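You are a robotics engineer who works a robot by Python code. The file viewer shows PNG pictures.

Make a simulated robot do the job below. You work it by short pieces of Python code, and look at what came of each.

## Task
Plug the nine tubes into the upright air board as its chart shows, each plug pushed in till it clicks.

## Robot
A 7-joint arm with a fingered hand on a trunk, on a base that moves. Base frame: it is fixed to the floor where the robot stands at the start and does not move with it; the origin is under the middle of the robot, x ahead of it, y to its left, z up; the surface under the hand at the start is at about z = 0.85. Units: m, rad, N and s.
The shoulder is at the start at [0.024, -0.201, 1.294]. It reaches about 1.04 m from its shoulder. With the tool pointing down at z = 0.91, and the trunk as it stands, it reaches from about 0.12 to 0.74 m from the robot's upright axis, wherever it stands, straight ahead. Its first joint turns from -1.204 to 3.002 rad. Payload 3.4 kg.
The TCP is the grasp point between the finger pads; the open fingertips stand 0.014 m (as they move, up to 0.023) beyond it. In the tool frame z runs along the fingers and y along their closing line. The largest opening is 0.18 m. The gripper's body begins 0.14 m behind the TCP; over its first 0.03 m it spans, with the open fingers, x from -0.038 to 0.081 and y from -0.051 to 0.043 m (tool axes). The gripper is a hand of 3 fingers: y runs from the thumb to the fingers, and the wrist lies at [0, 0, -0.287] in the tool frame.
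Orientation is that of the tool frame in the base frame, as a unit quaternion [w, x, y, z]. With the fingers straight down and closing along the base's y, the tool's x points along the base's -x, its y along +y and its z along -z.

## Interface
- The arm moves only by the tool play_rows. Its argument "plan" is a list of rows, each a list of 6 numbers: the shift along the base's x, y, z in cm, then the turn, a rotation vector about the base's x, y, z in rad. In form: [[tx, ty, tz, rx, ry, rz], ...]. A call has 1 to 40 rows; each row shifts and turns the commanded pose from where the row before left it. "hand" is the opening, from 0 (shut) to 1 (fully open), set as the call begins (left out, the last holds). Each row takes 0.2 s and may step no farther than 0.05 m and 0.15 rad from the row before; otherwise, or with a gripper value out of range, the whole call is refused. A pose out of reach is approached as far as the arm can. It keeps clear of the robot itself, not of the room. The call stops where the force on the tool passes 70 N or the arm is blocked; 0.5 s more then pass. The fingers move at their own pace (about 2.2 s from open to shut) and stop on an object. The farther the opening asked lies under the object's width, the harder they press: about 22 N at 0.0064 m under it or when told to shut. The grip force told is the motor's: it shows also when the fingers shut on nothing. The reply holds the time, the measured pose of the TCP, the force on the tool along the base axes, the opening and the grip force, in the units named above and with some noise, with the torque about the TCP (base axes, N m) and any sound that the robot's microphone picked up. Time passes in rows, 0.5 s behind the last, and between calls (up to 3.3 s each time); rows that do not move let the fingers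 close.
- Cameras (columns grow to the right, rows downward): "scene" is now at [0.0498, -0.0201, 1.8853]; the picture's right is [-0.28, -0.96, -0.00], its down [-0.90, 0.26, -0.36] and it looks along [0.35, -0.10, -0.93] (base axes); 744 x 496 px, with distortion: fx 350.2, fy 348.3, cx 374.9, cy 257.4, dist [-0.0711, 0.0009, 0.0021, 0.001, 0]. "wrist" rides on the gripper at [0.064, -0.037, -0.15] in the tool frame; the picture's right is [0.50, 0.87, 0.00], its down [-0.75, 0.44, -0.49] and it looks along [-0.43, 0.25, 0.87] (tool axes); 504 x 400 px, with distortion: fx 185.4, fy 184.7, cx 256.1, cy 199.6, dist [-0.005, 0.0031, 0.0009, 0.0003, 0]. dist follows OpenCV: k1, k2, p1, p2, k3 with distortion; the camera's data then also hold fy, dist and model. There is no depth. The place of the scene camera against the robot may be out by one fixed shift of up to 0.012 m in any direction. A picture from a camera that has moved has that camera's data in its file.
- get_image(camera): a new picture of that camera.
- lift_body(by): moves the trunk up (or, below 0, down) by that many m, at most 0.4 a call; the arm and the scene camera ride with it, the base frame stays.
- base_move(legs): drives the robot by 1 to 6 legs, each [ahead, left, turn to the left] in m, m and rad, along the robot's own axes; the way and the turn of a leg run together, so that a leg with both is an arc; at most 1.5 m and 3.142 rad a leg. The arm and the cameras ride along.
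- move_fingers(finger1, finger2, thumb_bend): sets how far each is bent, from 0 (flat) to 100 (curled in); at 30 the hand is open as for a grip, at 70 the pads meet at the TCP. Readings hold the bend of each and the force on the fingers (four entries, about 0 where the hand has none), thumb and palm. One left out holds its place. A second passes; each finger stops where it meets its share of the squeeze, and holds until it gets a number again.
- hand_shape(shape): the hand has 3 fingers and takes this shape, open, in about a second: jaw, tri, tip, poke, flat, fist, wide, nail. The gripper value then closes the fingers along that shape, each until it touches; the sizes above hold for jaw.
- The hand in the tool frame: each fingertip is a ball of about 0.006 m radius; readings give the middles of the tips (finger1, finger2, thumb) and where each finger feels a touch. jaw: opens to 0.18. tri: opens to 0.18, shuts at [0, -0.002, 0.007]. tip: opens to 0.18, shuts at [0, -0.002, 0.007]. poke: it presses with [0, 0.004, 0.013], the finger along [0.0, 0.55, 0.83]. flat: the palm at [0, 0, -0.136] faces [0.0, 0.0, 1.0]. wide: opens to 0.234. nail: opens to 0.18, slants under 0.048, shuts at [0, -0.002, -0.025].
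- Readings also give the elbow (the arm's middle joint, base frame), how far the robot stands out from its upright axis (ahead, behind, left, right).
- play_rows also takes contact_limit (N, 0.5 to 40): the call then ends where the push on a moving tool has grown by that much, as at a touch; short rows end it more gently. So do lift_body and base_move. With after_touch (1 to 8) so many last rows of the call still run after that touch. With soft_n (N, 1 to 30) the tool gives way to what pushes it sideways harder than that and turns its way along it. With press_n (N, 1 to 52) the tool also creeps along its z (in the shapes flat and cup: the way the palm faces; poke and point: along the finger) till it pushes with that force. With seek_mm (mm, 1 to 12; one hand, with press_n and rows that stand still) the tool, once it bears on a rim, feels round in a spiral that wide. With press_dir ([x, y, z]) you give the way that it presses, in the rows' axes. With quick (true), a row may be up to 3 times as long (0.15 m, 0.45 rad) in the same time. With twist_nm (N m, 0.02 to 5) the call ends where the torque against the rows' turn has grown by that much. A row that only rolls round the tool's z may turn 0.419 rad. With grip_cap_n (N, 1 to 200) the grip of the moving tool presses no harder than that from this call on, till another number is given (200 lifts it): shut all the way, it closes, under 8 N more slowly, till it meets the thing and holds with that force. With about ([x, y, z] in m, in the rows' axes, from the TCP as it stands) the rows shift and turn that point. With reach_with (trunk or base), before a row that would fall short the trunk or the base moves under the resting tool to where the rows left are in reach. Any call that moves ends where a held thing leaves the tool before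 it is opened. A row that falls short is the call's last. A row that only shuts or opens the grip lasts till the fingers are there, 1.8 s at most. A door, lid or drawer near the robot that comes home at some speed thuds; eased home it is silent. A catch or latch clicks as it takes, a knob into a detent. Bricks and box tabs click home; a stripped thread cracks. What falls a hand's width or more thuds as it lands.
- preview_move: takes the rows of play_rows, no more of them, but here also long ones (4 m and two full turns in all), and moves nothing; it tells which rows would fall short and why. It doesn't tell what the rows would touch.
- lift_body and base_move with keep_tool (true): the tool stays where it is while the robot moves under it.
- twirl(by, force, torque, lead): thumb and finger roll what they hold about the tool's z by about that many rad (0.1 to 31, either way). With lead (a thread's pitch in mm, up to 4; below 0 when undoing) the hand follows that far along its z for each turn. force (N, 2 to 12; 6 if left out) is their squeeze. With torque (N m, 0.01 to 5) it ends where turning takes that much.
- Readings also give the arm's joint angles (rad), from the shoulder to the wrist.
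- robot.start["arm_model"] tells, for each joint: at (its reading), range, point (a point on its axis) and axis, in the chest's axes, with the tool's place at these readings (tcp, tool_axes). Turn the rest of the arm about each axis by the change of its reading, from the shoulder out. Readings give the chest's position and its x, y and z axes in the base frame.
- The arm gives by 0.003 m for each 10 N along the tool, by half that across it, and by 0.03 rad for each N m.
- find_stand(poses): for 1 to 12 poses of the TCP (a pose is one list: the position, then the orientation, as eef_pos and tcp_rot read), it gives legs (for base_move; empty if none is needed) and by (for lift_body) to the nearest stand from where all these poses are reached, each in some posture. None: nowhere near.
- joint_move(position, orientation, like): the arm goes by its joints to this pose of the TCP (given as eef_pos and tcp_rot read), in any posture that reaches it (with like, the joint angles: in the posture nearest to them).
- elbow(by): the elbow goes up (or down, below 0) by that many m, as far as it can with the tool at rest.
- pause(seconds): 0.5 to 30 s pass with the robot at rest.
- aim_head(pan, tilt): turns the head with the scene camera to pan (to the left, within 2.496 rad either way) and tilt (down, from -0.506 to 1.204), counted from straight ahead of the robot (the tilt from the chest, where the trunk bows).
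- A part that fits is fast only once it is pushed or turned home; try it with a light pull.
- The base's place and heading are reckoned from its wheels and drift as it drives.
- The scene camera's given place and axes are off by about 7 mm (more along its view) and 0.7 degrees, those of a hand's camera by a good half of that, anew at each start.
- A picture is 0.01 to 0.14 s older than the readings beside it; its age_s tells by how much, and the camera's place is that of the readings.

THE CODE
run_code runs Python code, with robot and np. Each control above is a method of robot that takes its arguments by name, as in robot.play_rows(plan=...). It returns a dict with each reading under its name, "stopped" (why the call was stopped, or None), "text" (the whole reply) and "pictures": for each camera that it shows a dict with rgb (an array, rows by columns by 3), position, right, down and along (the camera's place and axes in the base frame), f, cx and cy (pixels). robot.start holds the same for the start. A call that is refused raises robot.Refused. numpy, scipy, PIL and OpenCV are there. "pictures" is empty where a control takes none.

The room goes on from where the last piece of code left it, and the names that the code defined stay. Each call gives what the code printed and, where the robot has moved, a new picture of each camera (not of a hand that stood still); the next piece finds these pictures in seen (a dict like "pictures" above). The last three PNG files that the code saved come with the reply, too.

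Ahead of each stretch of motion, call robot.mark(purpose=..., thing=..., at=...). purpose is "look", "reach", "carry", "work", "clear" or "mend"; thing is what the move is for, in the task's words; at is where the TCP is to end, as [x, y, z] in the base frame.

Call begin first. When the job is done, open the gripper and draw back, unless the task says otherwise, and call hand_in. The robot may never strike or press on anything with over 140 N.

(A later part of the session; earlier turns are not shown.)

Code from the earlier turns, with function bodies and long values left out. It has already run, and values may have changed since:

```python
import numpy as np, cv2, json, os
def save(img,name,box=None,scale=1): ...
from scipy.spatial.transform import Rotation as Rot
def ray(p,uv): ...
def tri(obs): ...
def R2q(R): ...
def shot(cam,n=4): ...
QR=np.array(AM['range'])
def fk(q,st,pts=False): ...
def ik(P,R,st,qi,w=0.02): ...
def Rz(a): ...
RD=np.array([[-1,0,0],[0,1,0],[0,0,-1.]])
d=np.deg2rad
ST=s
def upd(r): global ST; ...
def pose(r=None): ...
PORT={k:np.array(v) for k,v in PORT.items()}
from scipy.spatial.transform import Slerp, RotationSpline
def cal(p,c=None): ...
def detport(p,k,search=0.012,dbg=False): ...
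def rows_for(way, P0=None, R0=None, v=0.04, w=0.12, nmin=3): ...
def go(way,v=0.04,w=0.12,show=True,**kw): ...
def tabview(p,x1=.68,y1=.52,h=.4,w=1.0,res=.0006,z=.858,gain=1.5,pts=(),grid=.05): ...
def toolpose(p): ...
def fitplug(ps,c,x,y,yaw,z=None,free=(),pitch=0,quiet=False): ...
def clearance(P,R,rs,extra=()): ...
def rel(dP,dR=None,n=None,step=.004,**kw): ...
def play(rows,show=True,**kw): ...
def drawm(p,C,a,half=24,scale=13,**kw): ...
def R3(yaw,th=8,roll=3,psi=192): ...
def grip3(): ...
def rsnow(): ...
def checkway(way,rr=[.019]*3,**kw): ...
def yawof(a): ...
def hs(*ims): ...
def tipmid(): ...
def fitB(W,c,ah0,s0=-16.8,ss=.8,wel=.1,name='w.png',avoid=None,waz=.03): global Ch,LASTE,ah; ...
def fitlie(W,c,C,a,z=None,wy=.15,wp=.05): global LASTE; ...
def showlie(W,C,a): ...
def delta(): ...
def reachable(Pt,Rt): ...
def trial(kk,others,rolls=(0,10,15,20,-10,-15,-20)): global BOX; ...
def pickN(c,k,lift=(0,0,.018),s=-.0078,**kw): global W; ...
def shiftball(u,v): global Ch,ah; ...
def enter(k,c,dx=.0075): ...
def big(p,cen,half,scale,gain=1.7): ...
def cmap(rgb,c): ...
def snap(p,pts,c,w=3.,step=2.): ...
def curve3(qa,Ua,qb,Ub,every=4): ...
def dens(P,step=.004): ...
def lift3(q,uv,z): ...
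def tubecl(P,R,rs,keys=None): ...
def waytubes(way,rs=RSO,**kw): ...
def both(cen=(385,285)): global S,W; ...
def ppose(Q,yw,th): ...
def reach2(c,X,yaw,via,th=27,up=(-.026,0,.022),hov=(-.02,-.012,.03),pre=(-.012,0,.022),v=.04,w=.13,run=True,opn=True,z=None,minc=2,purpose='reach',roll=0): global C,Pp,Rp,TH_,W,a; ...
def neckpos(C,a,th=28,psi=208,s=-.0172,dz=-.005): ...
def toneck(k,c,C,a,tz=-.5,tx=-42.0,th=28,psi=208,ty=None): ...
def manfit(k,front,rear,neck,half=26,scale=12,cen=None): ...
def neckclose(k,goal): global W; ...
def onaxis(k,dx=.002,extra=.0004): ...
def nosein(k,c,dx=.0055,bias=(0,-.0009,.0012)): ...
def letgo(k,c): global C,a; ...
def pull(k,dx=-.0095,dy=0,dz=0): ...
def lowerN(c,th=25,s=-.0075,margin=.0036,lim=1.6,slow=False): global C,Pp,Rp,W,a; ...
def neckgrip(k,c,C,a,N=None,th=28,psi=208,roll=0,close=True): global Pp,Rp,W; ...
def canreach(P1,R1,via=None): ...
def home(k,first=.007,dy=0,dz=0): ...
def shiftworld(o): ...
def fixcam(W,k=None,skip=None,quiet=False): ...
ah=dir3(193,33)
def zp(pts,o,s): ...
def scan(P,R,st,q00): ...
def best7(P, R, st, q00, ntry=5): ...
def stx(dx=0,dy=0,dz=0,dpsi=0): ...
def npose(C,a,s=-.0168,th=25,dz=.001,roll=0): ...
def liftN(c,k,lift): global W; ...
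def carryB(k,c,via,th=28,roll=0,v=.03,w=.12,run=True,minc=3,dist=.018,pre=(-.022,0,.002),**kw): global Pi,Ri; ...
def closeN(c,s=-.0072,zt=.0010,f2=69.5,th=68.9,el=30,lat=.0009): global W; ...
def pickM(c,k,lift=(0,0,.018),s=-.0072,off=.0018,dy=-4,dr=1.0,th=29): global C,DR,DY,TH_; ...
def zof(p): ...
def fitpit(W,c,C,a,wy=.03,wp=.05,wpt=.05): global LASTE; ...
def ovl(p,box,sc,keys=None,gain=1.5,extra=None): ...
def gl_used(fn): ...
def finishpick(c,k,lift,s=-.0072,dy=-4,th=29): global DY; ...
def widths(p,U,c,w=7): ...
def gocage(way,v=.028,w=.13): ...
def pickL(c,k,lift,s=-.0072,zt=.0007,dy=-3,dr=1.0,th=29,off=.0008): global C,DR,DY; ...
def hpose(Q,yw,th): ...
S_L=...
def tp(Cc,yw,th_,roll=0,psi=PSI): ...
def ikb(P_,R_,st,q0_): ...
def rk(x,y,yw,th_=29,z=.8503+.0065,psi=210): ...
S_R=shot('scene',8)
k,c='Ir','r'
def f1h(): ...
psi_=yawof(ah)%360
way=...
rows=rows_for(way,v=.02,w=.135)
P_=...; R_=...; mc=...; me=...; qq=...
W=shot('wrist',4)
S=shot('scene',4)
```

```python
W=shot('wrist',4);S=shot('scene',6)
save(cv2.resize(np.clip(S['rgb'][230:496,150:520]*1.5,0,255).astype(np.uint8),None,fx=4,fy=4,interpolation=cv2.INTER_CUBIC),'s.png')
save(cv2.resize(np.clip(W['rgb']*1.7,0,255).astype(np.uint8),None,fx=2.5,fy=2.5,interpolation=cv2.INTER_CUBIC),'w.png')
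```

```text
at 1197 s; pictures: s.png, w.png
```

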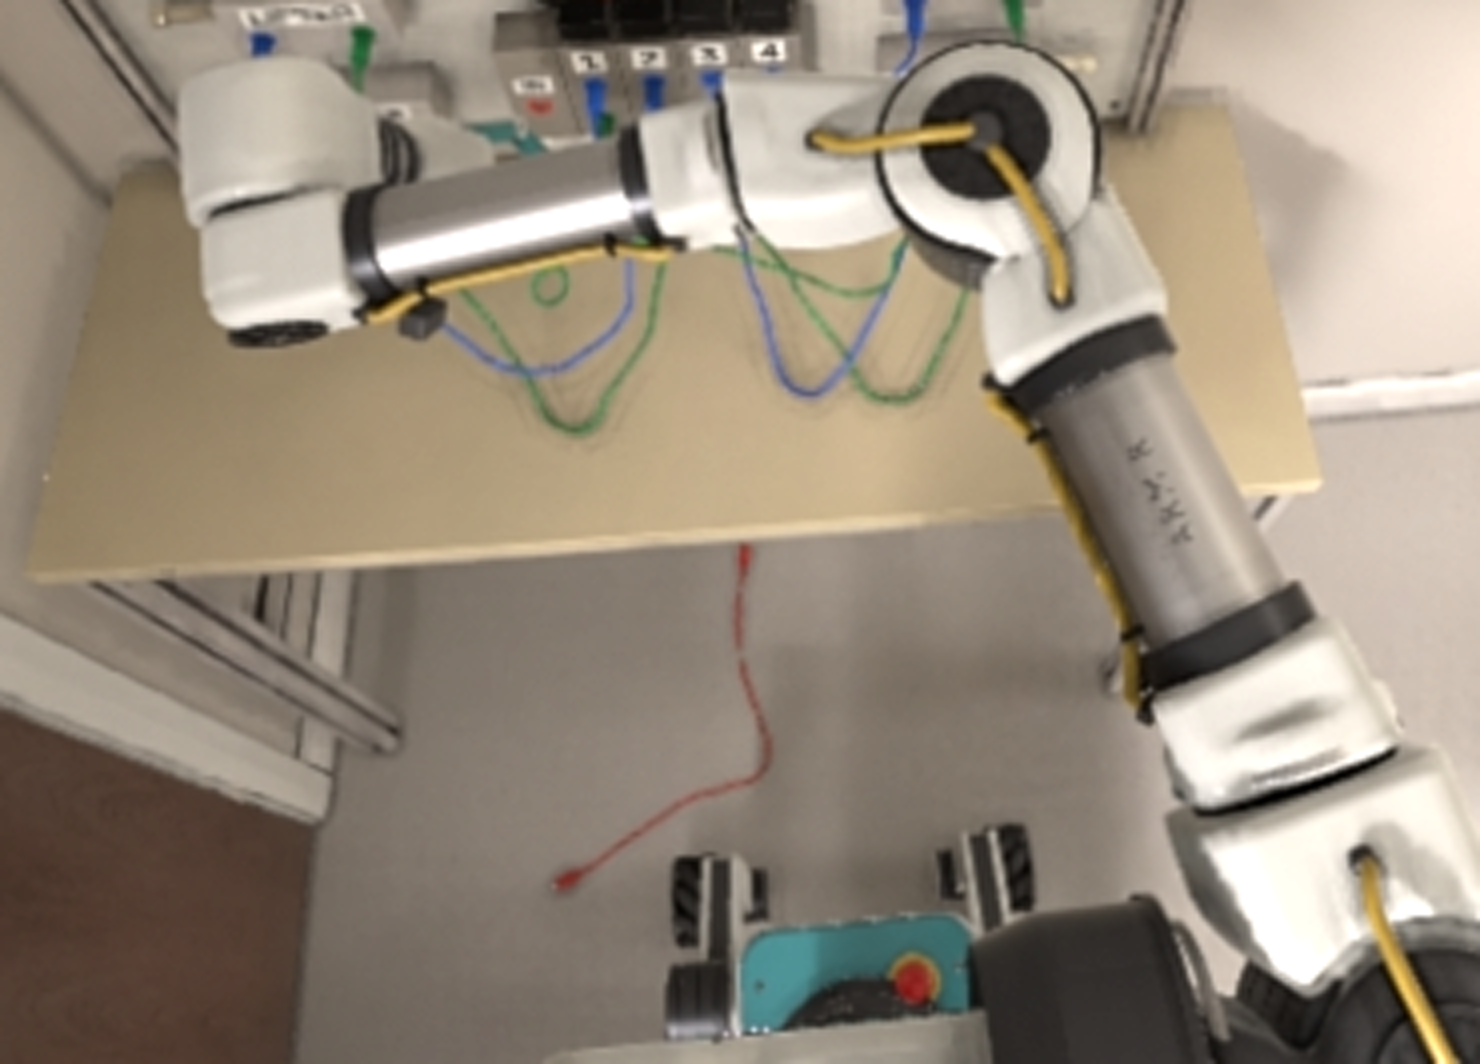

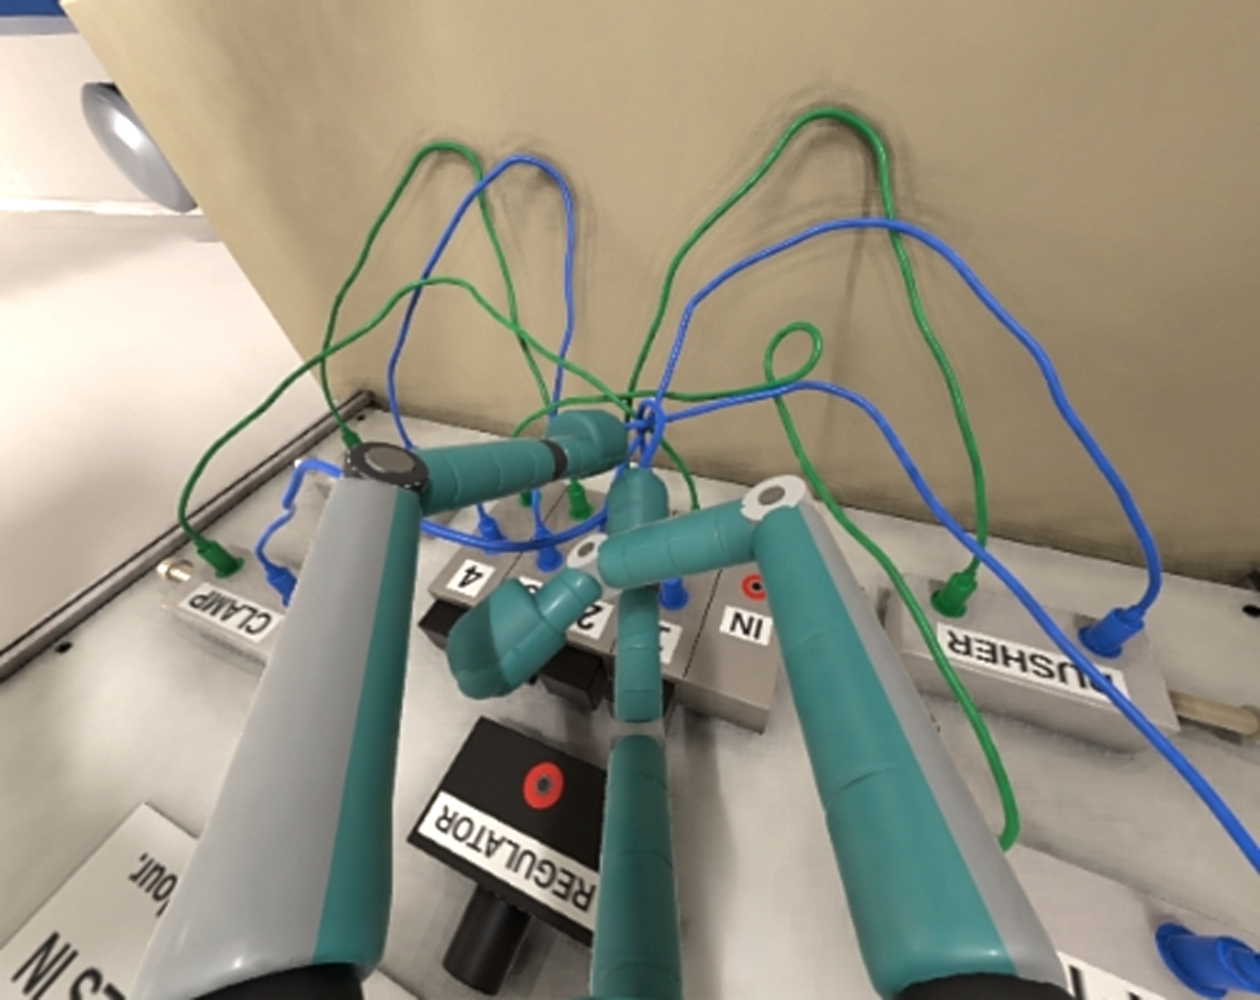

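```python
q=cal(S)
def onz(q,uv,z): r_=ray(q,np.array(uv,float));return q['position']+r_*(z-q['position'][2])/r_[2]
pts=zp([(567,880),(620,845),(690,800),(750,778),(768,750),(758,705),(740,650),(738,600),(745,560)],(150,230),4)
FL=np.array([onz(q,u,.004) for u in pts]);print(FL.round(3),np.linalg.norm(np.diff(FL,axis=0),axis=1).sum())
print('legs',[onz(q,u,0).round(3) for u in zp([(395,740),(1110,680),(690,860),(1020,828),(330,800),(300,1060)],(150,230),4)])
save(tabview(q,x1=.8,y1=.7,h=.9,w=1.3,res=.0011,z=.004,grid=.1,gain=1.6),'s.png')
for yw in (130,-230+360,100,160):
  for th_ in (29,10):
    P_,R_=tp((FL[0,0],FL[0,1],.007),yw,th_)
    r=robot.find_stand(poses=[np.r_[P_,R2q(R_)].round(4).tolist()]);print(yw,th_,r['text'][:300].replace('\n',' | '))
```

```text
[[0.138 0.253 0.004]
 [0.173 0.189 0.004]
 [0.218 0.103 0.004]
 [0.238 0.028 0.004]
 [0.27  0.004 0.004]
 [0.325 0.015 0.004]
 [0.396 0.036 0.004]
 [0.461 0.036 0.004]
 [0.514 0.025 0.004]] 0.5364906911955748
legs [array([0.316, 0.478, 0.   ]), array([ 0.318, -0.441,  0.   ]), array([0.15 , 0.105, 0.   ]), array([ 0.153, -0.301,  0.   ]), array([0.249, 0.554, 0.   ]), array([-0.036,  0.56 ,  0.   ])]
130 29 legs: None | by: None
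130 10 legs: [[0.075, 0.375, 0.0]] | by: -0.3
130 29 legs: None | by: None
130 10 legs: [[0.075, 0.375, 0.0]] | by: -0.3
100 29 legs: None | by: None
100 10 legs: [[0.0, 0.375, 0.0]] | by: -0.3
160 29 legs: None | by: None
160 10 legs: [[0.075, 0.375, 0.0], [0.0, 0.0, 0.262]] | by: -0.3
at 1197 s; pictures: scene, wrist, s.png
```

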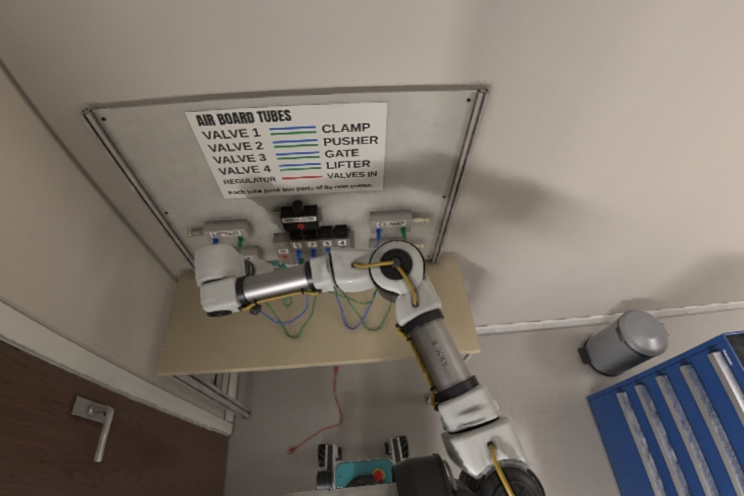

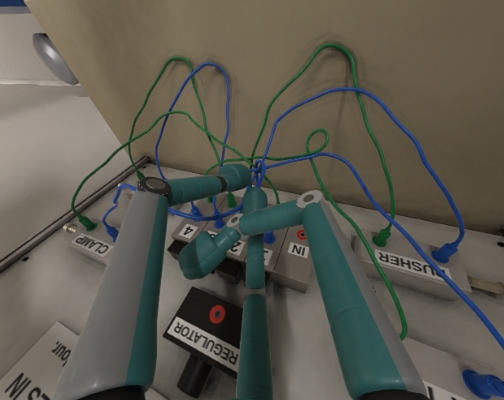

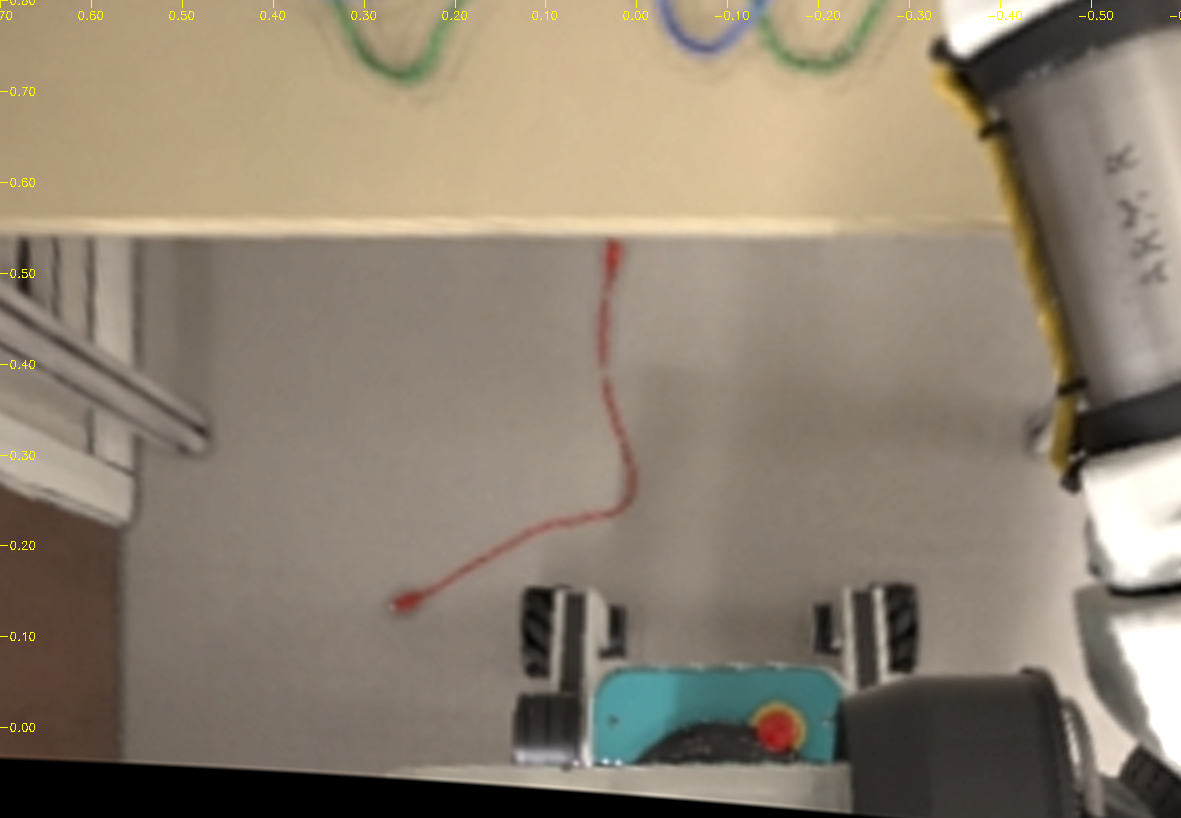

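```python
bx0,by0=ST['robot x, y, heading'][:2];print(bx0,by0,ST['joint angles'],ST['trunk travel left (down, up)'])
def iks(P_,R_,st,n=25):
    out=[]
    for tr in range(n):
        qi=QR[:,0]+np.random.rand(7)*(QR[:,1]-QR[:,0]);q_,e_=ik(P_,R_,st,qi,w=.002)
        if e_<.005:
            out.append((float(np.minimum(q_-QR[:,0],QR[:,1]-q_).min()),q_))
    return sorted(out,key=lambda t:-t[0])
for bx,by in ((-.20,.25),(-.16,.25),(-.24,.2)):
  for yw in (-62,118):
    R_=Rz(d(yw))@RD;P_=np.array([.138,.253,.0]);st=stx(bx-bx0,by-by0,-.395);o=iks(P_,R_,st)
    print(bx,by,yw,len(o))
    for m,q_ in o[:3]: print('    %.2f'%m,q_.round(2),'elbow',fk(q_,st,True)[2][3].round(2))
```

```text
-0.1062 -0.0961 [1.784, -0.206, -1.761, 1.461, 1.504, -1.784, 0.6] [-0.399, 0.143]
-0.2 0.25 -62 15
    0.52 [ 0.5   0.12 -1.79  0.93  0.64 -0.81  0.86] elbow [0.   0.04 0.55]
    0.52 [ 0.53  0.12 -1.88  0.93  0.68 -0.78  0.9 ] elbow [0.01 0.04 0.56]
    0.52 [ 0.45  0.12 -1.69  0.91  0.58 -0.83  0.79] elbow [-0.01  0.04  0.55]
-0.2 0.25 118 10
    0.52 [ 0.45  0.11 -1.68  0.91  0.58 -0.84 -2.35] elbow [-0.01  0.04  0.55]
    0.48 [ 0.55  0.08 -1.56  0.61 -2.29  0.74  0.37] elbow [0.02 0.06 0.56]
    0.40 [ 0.27  0.05 -1.24  0.86  0.32 -0.92 -2.6 ] elbow [-0.06  0.07  0.53]
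-0.16 0.25 -62 9
    0.47 [ 0.67  0.07 -2.03  0.73 -2.08  0.64 -2.48] elbow [0.09 0.06 0.58]
    0.47 [ 0.68  0.07 -2.05  0.73 -2.06  0.63 -2.47] elbow [0.09 0.06 0.58]
    0.46 [ 0.15  0.06 -1.12  0.95  0.18 -0.96  0.53] elbow [-0.07  0.06  0.52]
-0.16 0.25 118 17
    0.53 [ 0.25  0.13 -1.37  0.99  0.32 -0.93 -2.46] elbow [-0.04  0.04  0.52]
    0.50 [ 0.61  0.1  -1.86  0.74 -2.2   0.69  0.61] elbow [0.08 0.05 0.57]
    0.46 [ 0.6   0.14 -2.1   1.06  0.66 -0.74 -1.99] elbow [0.07 0.03 0.57]
-0.24 0.2 -62 11
    0.27 [ 0.49 -0.13 -1.68  0.54  0.74 -0.76  0.62] elbow [-0.04  0.09  0.56]
    0.16 [ 0.38 -0.25 -1.08  0.38  0.3  -0.79  0.39] elbow [-0.07  0.12  0.56]
    0.06 [ 0.39 -0.34 -0.73  0.23  0.02 -0.73  0.29] elbow [-0.06  0.15  0.57]
-0.24 0.2 118 8
    0.27 [ 0.62 -0.13 -2.12  0.62  1.06 -0.67 -2.34] elbow [-0.01  0.08  0.58]
    0.26 [ 0.66 -0.14 -2.25  0.63  1.16 -0.63 -2.3 ] elbow [-0.    0.08  0.58]
    0.24 [ 0.44 -0.16 -1.46  0.49  0.59 -0.79 -2.61] elbow [-0.06  0.1   0.56]
at 1197 s; pictures: none, as the robot has not moved
```

```python
W_a=W;P,R=pose()
way=[(P+[-.03,.015,.012],R),(np.array([.36,.07,1.12]),R3(-40,24,0,psi_))]
ok=checkway(way,rsnow(),v=.03,w=.12)
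robot.mark(purpose='clear',thing='hand from the fitted tubes',at=[.36,.07,1.12])
if ok>5: gocage(way,v=.03,w=.12)
W=shot('wrist',6);S=shot('scene',6)
save(cv2.resize(np.clip(W['rgb'][60:340,40:460]*1.7,0,255).astype(np.uint8),None,fx=3.4,fy=3.4,interpolation=cv2.INTER_CUBIC),'w.png')
save(cv2.resize(np.clip(S['rgb'][195:350,200:440]*1.4,0,255).astype(np.uint8),None,fx=6,fy=6,interpolation=cv2.INTER_CUBIC),'s.png')
```

```text
way: 6 rows, least clearance t1b 68.4 #21 at row 0 | every row is in reach
  F 0.1 0.1 0.1 tips [[-38.6, -21.9, -70.0], [-7.5, 4.1, 6.7], [0.4, -10.7, 7.5]] touch [None, None, None] ft [0.5, 0.4, -0.7] t 1198.9  []
at 1199 s; pictures: scene, wrist, w.png, s.png
```

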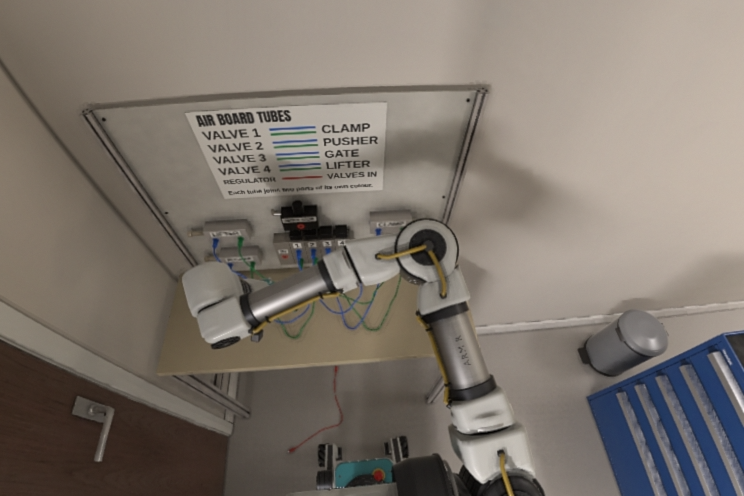

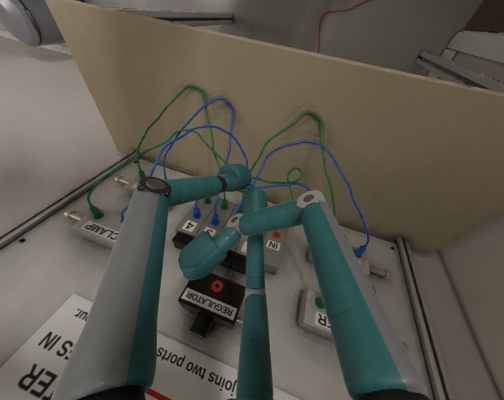

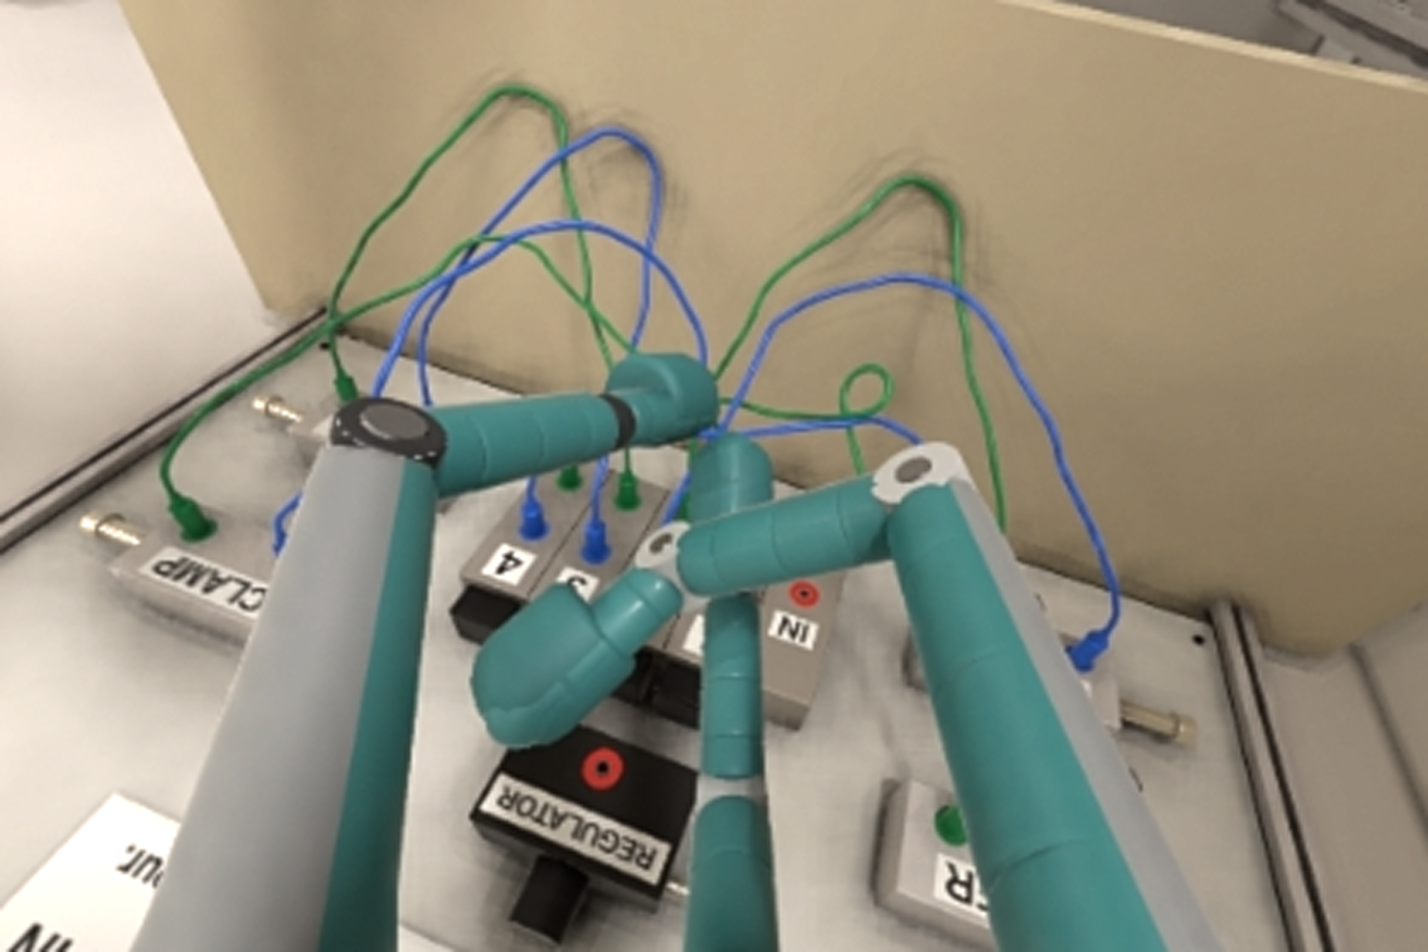

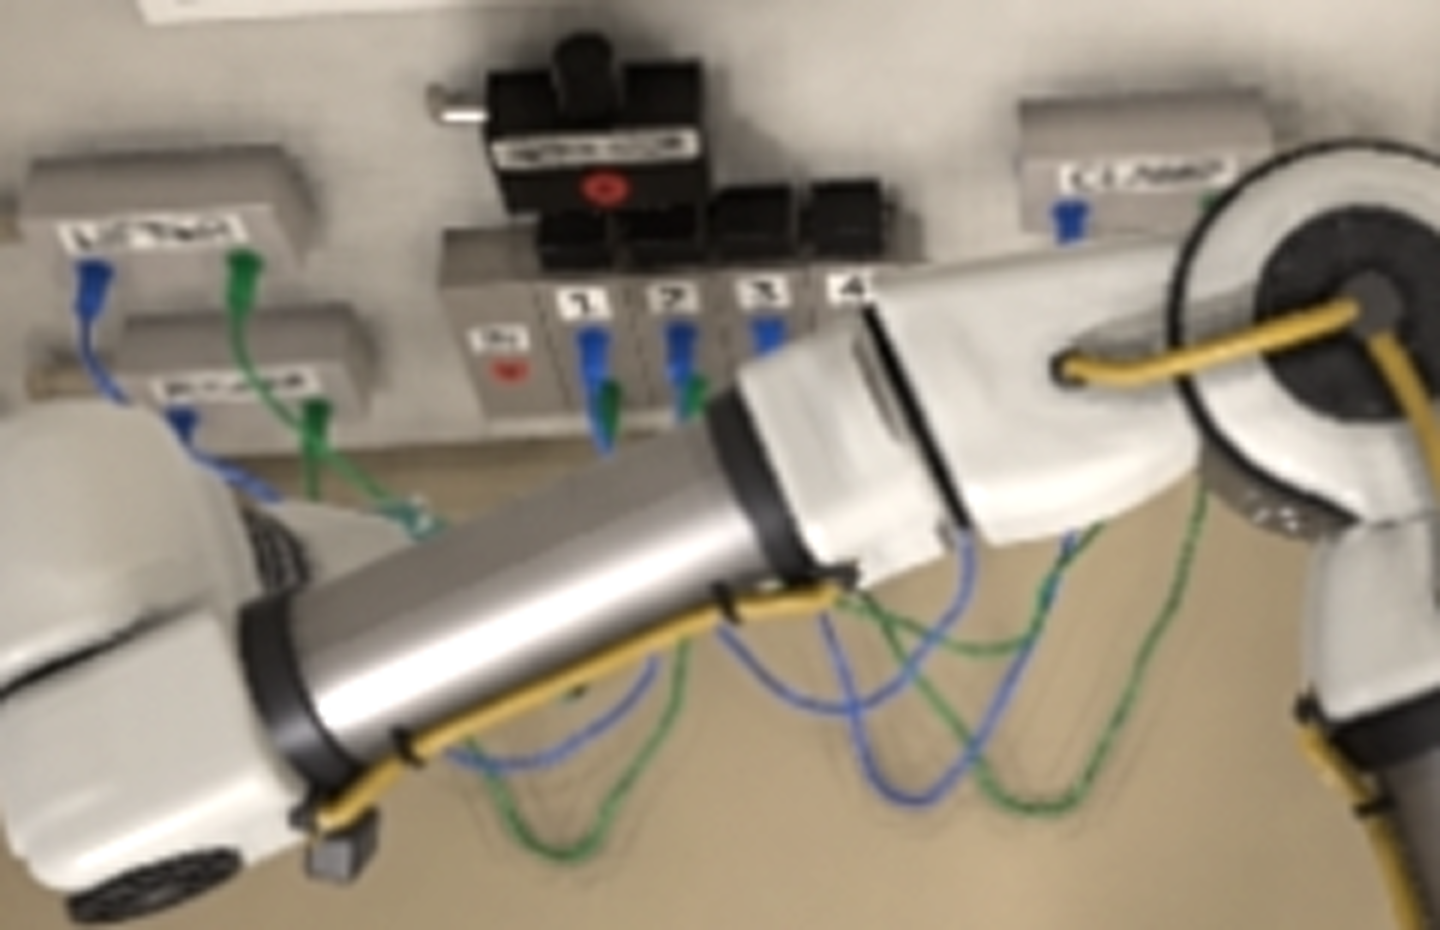

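```python
qa,qb=cal(W),cal(S)
Ua=snap(qa,zp([(378,392),(410,320),(450,275),(500,243),(560,225),(620,235),(670,275),(700,330)],(40,60),3.4),'b',w=1.5)
Ub=snap(qb,zp([(968,545),(962,600),(935,648),(890,690),(840,710),(790,697),(750,665),(722,630)],(200,195),6),'b',w=1.5)
o=curve3(qa,Ua,qb,Ub,every=4);print(o.round(1))
print('handle',tri([(cal(S_L),np.array([190.,433])),(cal(S_R),np.array([98.,460]))]),tri([(cal(S_L),np.array([197.,386])),(cal(S_R),np.array([110.,411]))]))
RF=Rz(d(-62))@RD
way=[(np.array([.30,-.02,1.08]),Slerp([0,1],Rot.from_matrix([pose()[1],RF]))(.5).as_matrix()),(np.array([.215,-.045,1.0]),RF)]
ok=checkway(way,rsnow(),v=.04,w=.13)
```

```text
[[ 150.4  174.8  358.3  -18.8 1143.9    1.1    3.6]
 [ 153.6  167.2  356.2  -21.2 1136.1    0.2    2. ]
 [ 156.9  159.9  444.9 -122.  1037.1    0.1   92.5]
 [ 160.1  152.7  353.8  -27.8 1117.9    0.    93.6]
 [ 165.   146.2  354.   -31.1 1106.3    0.    93.5]
 [ 171.7  141.6  356.3  -33.5 1092.9    0.1   91.1]
 [ 178.3  137.2  416.7 -102.7  997.5    0.    84. ]
 [ 185.   133.   410.2  -93.9  989.6    0.    74.3]
 [ 192.   129.   403.8  -84.6  982.     0.    59.6]
 [ 199.7  126.5  394.8  -68.8  982.7    0.    33.2]
 [ 207.6  125.6  397.1  -62.   969.2    0.6   28.9]
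 [ 215.8  126.8  409.8  -60.8  942.7    0.5   32.6]
 [ 222.9  129.8  442.6  -72.8  888.1    0.    66.8]
 [ 229.6  133.9  420.5  -36.6  934.8    0.    10.1]
 [ 235.5  139.7  427.9  -23.6  936.7    0.1    9.3]
 [ 239.7  146.1  438.6  -14.2  936.9    0.     6.9]
 [ 243.4  153.2  450.1   -4.5  939.4    0.     6.5]]
handle (array([0.0444, 0.5177, 1.0078]), [array([0. , 0.2]), array([-0. , -0.2])]) (array([0.1562, 0.521 , 1.0029]), [array([0., 0.]), array([-0., -0.])])
  way: 9 rows, least clearance t1b 172.6 #21 at row 0 | every row is in reach
at 1199 s; pictures: scene, wrist
```

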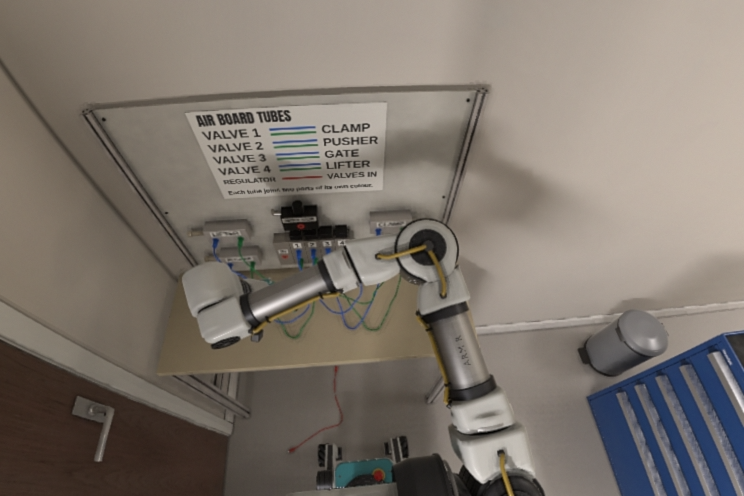

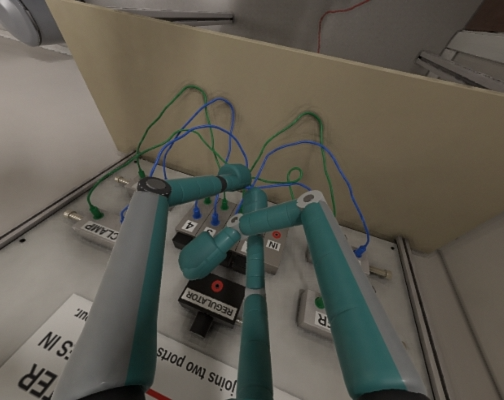

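```python
S_1=S;W_1=W
robot.mark(purpose='mend',thing='red tube on the floor',at=[.138,.253,.0])
go(way,v=.04,w=.13,show=False);print(ST['stopped'],ST['joint angles'],ST['elbow'],ST['stands out'])
upd(robot.base_move(legs=[[-.075,.03,0],[0,.268,0]]));print(ST['stopped'],ST['robot x, y, heading'],pose()[0])
S=shot('scene',8);W=shot('wrist',4)
```

```text
None [1.77, 0.36, -1.744, 2.431, 1.606, -1.368, 1.562] [0.2882, -0.3976, 1.3568] [0.469, 0.285, 0.269, 0.386]
None [-0.1776, 0.2066, -0.003] [0.1394 0.2541 0.9987]
at 1205 s; pictures: scene, wrist
```

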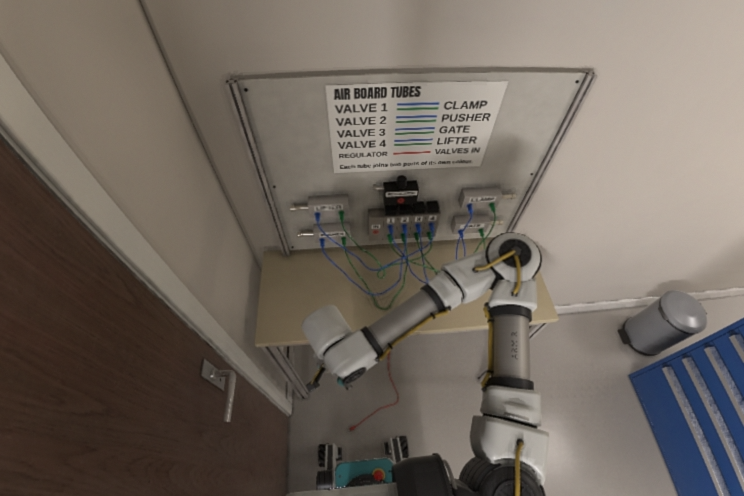

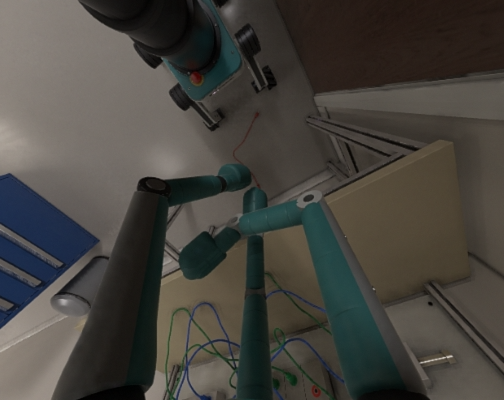

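```python
S_2=S;q=cal(S)
print([(j,((t[1]-PORT[j])*1e3).round(1)[1:].tolist()) for j in PORT for t in [detport(q,j,.014)] if t is not None])
Cs,as_=fitplug([S],'r',.138,.253,118,z=.0067)
way=[(np.array([Cs[0],Cs[1],.52]),RF)];rows=rows_for(way,v=.045,w=.1)
t=robot.preview_move(plan=rows)['text'];print(t[:200])
P_,R_=pose();qq=np.array(ST['joint angles'])
for r_ in np.array(rows):
    P_=P_+r_[:3]/100;qq,e_=ik(P_,R_,ST,qq)
print(qq.round(2),fk(qq,ST,True)[2][3].round(3))
upd(robot.hand_shape(shape='nail'));print(ST['fingertips'],ST['finger_gap'])
play(rows,hand=.135,show=False);print(ST['text'])
```

```text
[('Lb', [5.2, -0.7]), ('Lg', [5.9, -1.6]), ('Pb', [5.3, -0.6]), ('Cg', [6.4, -1.2]), ('Rr', [6.4, 1.6]), ('Ir', [6.2, 2.4]), ('1b', [6.1, 0.6]), ('2b', [5.9, -0.5]), ('3b', [6.5, 0.2])]
plug {'x': 140.7, 'y': 254.6, 'yaw': 113.5} rms 0.068 97
every row is in reach
fingertips at the last pose, as now bent (base frame): [[0.139, 0.21, 0.589], [0.148, 0.249, 0.512], [0.131, 0.249, 0.512]]
[ 0.97  0.13 -2.31  1.51  0.81 -0.87  1.42] [ 0.146 -0.019  1.053]
[[0.0803, 0.0455, 0.0087], [-0.083, 0.048, 0.008], [0.0002, -0.096, 0.0084]] 0.1795
t: 1208.9
eef_pos: [0.1385, 0.2541, 0.5187]
tcp_rot: [0.001, 0.517, 0.856, -0.002]
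ft_force: [0.4, 0.7, 0.5]
moment: [-0.01, 0.04, 0.01]
finger_gap: 0.0248
grip_force: 0.0
shape: nail
bend: [70.0, 70.0, 48.0]
finger forces: [0.0, 0.1, 0.1, 0.0, 0.0, 0.0]
fingertips: [[0.0162, 0.0095, -0.0249], [-0.0158, 0.0095, -0.025], [0.0, -0.0171, -0.0257]]
joint angles: [0.876, 0.178, -2.18, 1.506, 0.74, -0.972, 1.347]
elbow: [0.1246, -0.0351, 1.0314]
joints allow a turn about the tool's z of: [2.618, -4.538]
trunk travel left (down, up): [-0.4, 0.143]
robot x, y, heading: [-0.1748, 0.2065, -0.001]
stands out: [0.397, 0.287, 0.26, 0.325]
chest position: [-0.17, 0.206, 1.2925]
chest axes: [[0.9998, -0.0019, -0.0174], [0.0019, 1.0, 0.0023], [0.0174, -0.0023, 0.9998]]
head pan, tilt: [-0.099, 0.979]
at 1209 s; pictures: scene, wrist
```

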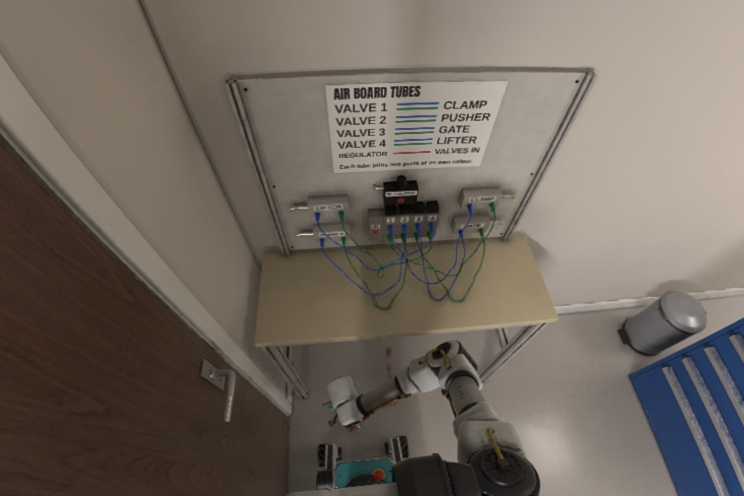

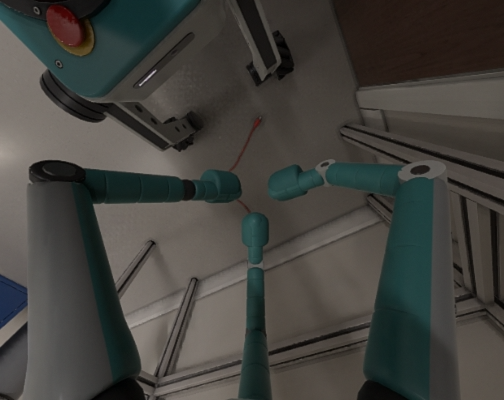

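```python
S_3=shot('scene',10)
upd(robot.lift_body(by=-.39));print(ST['stopped'],pose()[0],ST['joint angles'],ST['elbow'],ST['chest position'],ST['chest axes'])
W=shot('wrist',8);Pp,Rp=toolpose(W)
C,a=fitplug([W],'r',Cs[0],Cs[1],yawof(as_),z=.0067);C,a=fitlie(W,'r',C,a,z=.0067,wy=.03)
save(hs(drawm(W,C,a,24,13),tabview(cal(W),x1=C[0]+.031,y1=C[1]+.04,h=.0624,w=.08,res=.0001,z=.0067,grid=.01,gain=2)),'w.png')
```

```text
None [0.1398 0.2545 0.1299] [0.592, 0.291, -1.415, 1.667, 0.061, -1.382, 0.92] [0.0134, -0.0727, 0.5152] [-0.0131, 0.2056, 0.9038] [[0.8412, -0.0003, -0.5407], [0.0019, 1.0, 0.0023], [0.5407, -0.003, 0.8412]]
plug {'x': 138.2, 'y': 257.5, 'yaw': 114.0} rms 0.101 393
lying [138.7 256.4 114.2] n 69 rms 0.53
at 1214 s; pictures: scene, wrist, w.png
```

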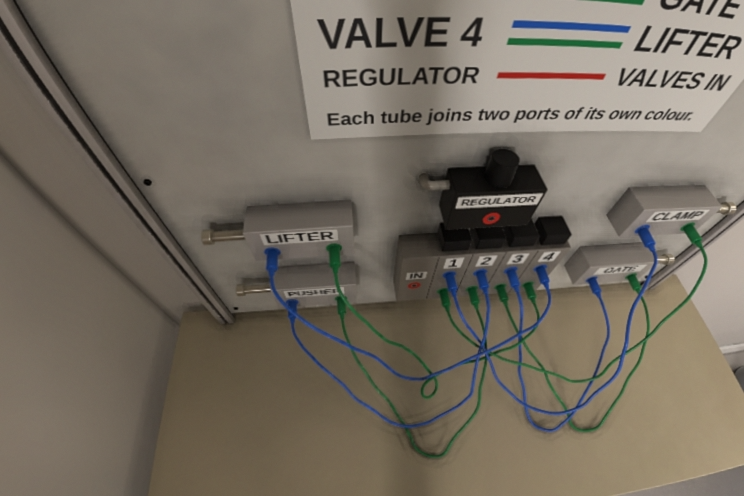

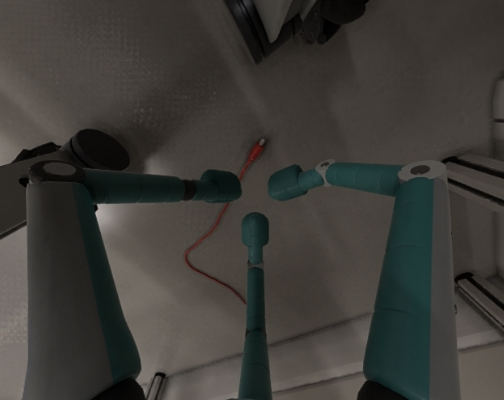

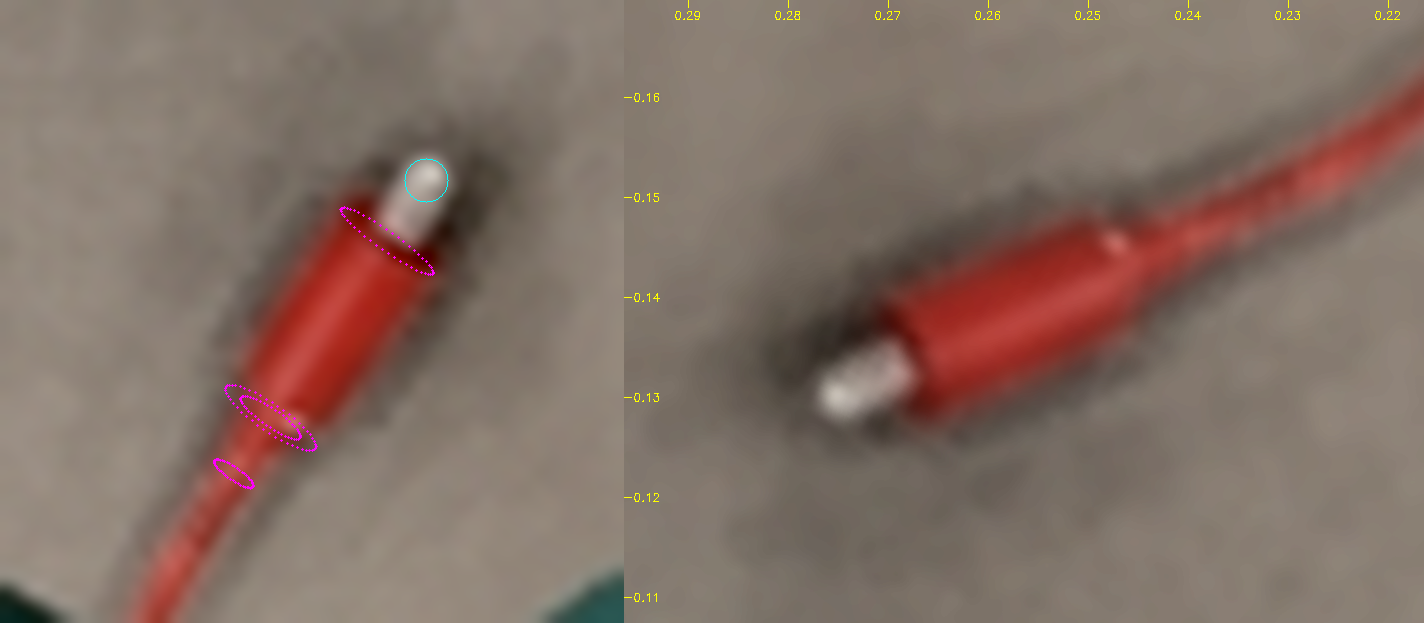

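```python
S_4=shot('scene',8)
RF=Rz(d(yawof(a)-180))@RD;MF=np.array([0,-.0023,-.025])
Pt=np.array([C[0],C[1],.032])-RF@MF;P,R=pose()
rows=rows_for([(Pt,RF)],v=.025,w=.1);print(robot.preview_move(plan=rows+rel([0,0,-.03],n=2))['text'][:200])
play(rows,hand=.17,show=False);grip3();print(ST['finger_gap'],ST['joint angles'])
W=shot('wrist',8);Pp,Rp=toolpose(W)
C,a=fitplug([W],'r',C[0],C[1],yawof(a),z=.0067,free=('z',));print('tool frame',(Rp.T@(C-Pp)*1e3).round(1),Rp.T@a)
save(hs(drawm(W,C,a,40,9),tabview(cal(W),x1=C[0]+.036,y1=C[1]+.04,h=.072,w=.08,res=.0001,z=C[2],grid=.01,gain=2)),'w.png')
```

```text
every row is in reach
fingertips at the last pose, as now bent (base frame): [[0.143, 0.275, 0.001], [0.157, 0.246, 0.001], [0.125, 0.249, 0.001]]
  F 0.0 0.0 0.0 tips [[18.7, 10.9, -25.1], [-18.3, 10.8, -24.9], [0.2, -21.5, -24.4]] touch [None, None, None] ft [-0.5, -0.6, 0.4] t 1216.6  []
0.0302 [0.609, 0.126, -1.421, 1.14, 0.075, -1.026, 0.958]
plug {'x': 138.6, 'y': 254.8, 'yaw': 113.5, 'z': 4.0} rms 0.18 743
tool frame [-1.9 -2.5  3.1] [0.9999 0.0146 0.0005]
at 1217 s; pictures: scene, wrist, w.png
```

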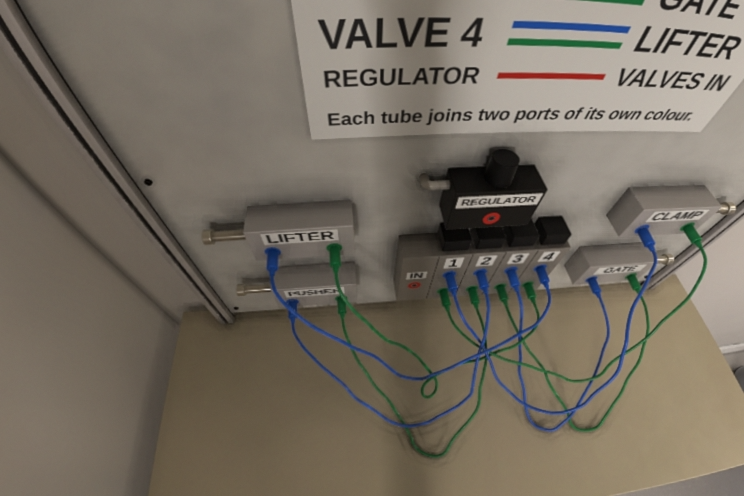

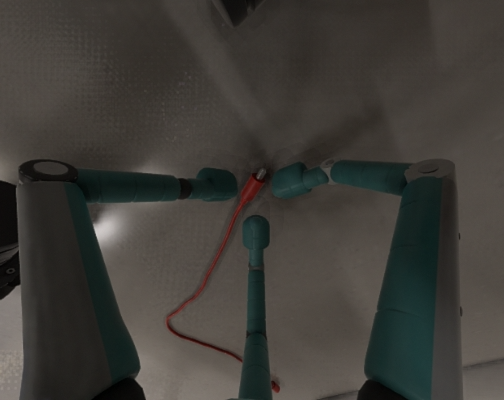

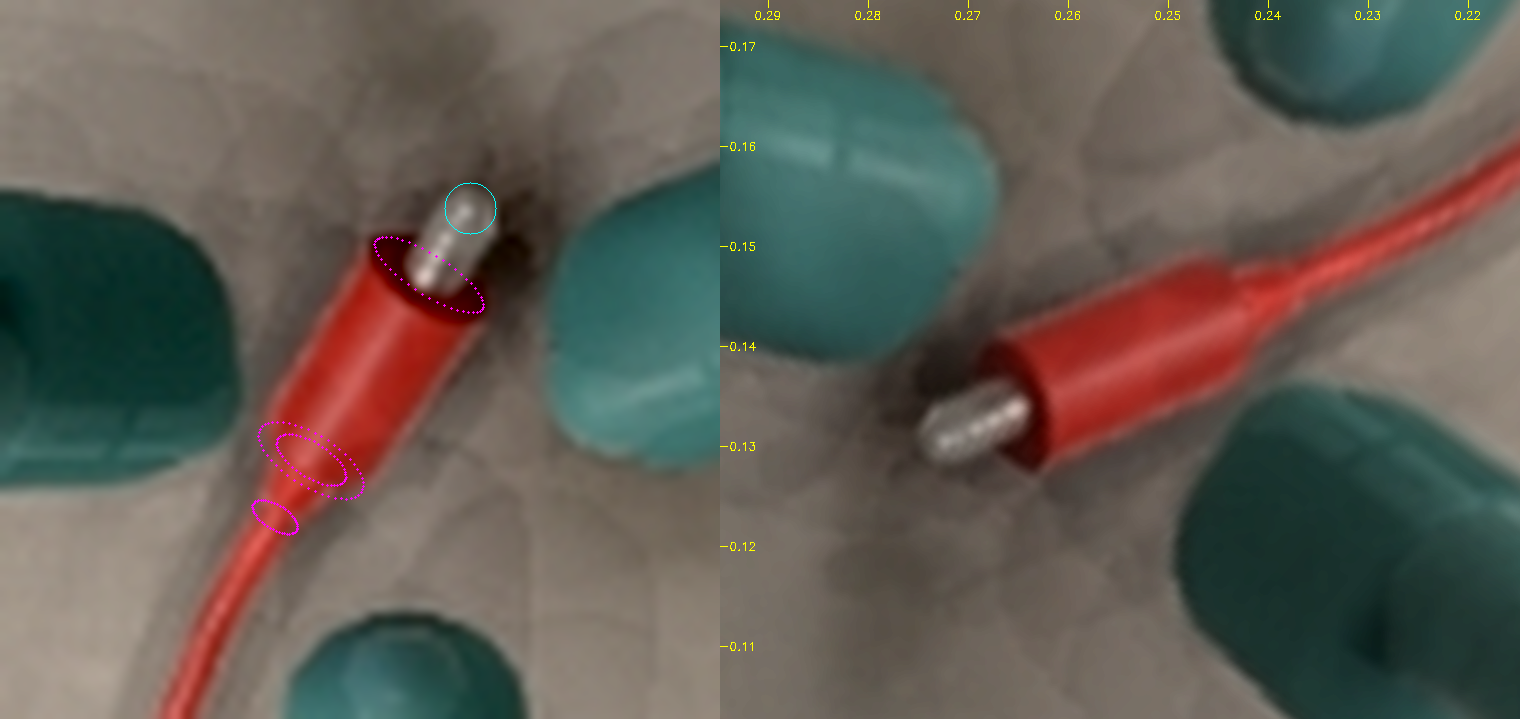

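```python
dP=Rp@np.array([-.0013,-.0004,0])+[0,0,-.017]
play(rel(dP,n=3),show=False)
play(rel([0,0,-.016],n=12),contact_limit=2.5,show=False);grip3();P,R=pose();print((P+np.array(ST['fingertips'])@R.T).round(4))
W=shot('wrist',8);Pp,Rp=toolpose(W)
C,a=fitplug([W],'r',C[0],C[1],yawof(a),z=.005,free=('z',));print('tool frame',(Rp.T@(C-Pp)*1e3).round(1),Rp.T@a)
save(drawm(W,C,a,40,9),'w.png')
```

```text
F 0.0 0.0 1.8 tips [[18.7, 10.9, -25.1], [-18.3, 10.8, -24.9], [0.2, -21.5, -24.4]] touch [None, None, [-0.4, -21.1, -17.2]] ft [0.7, 0.2, 1.9] t 1220.0 stopped in row 9: the force on the tool changed by as much as was asked; the commanded pose now lies on the row's line, as far along as the tool got []
[[0.1451 0.2778 0.0082]
 [0.1602 0.244  0.008 ]
 [0.1231 0.2476 0.0078]]
plug {'x': 140.8, 'y': 254.7, 'yaw': 113.2, 'z': 4.2} rms 0.209 901
tool frame [ -0.6  -2.8 -21.7] [0.9998 0.0189 0.0014]
at 1220 s; pictures: scene, wrist, w.png
```

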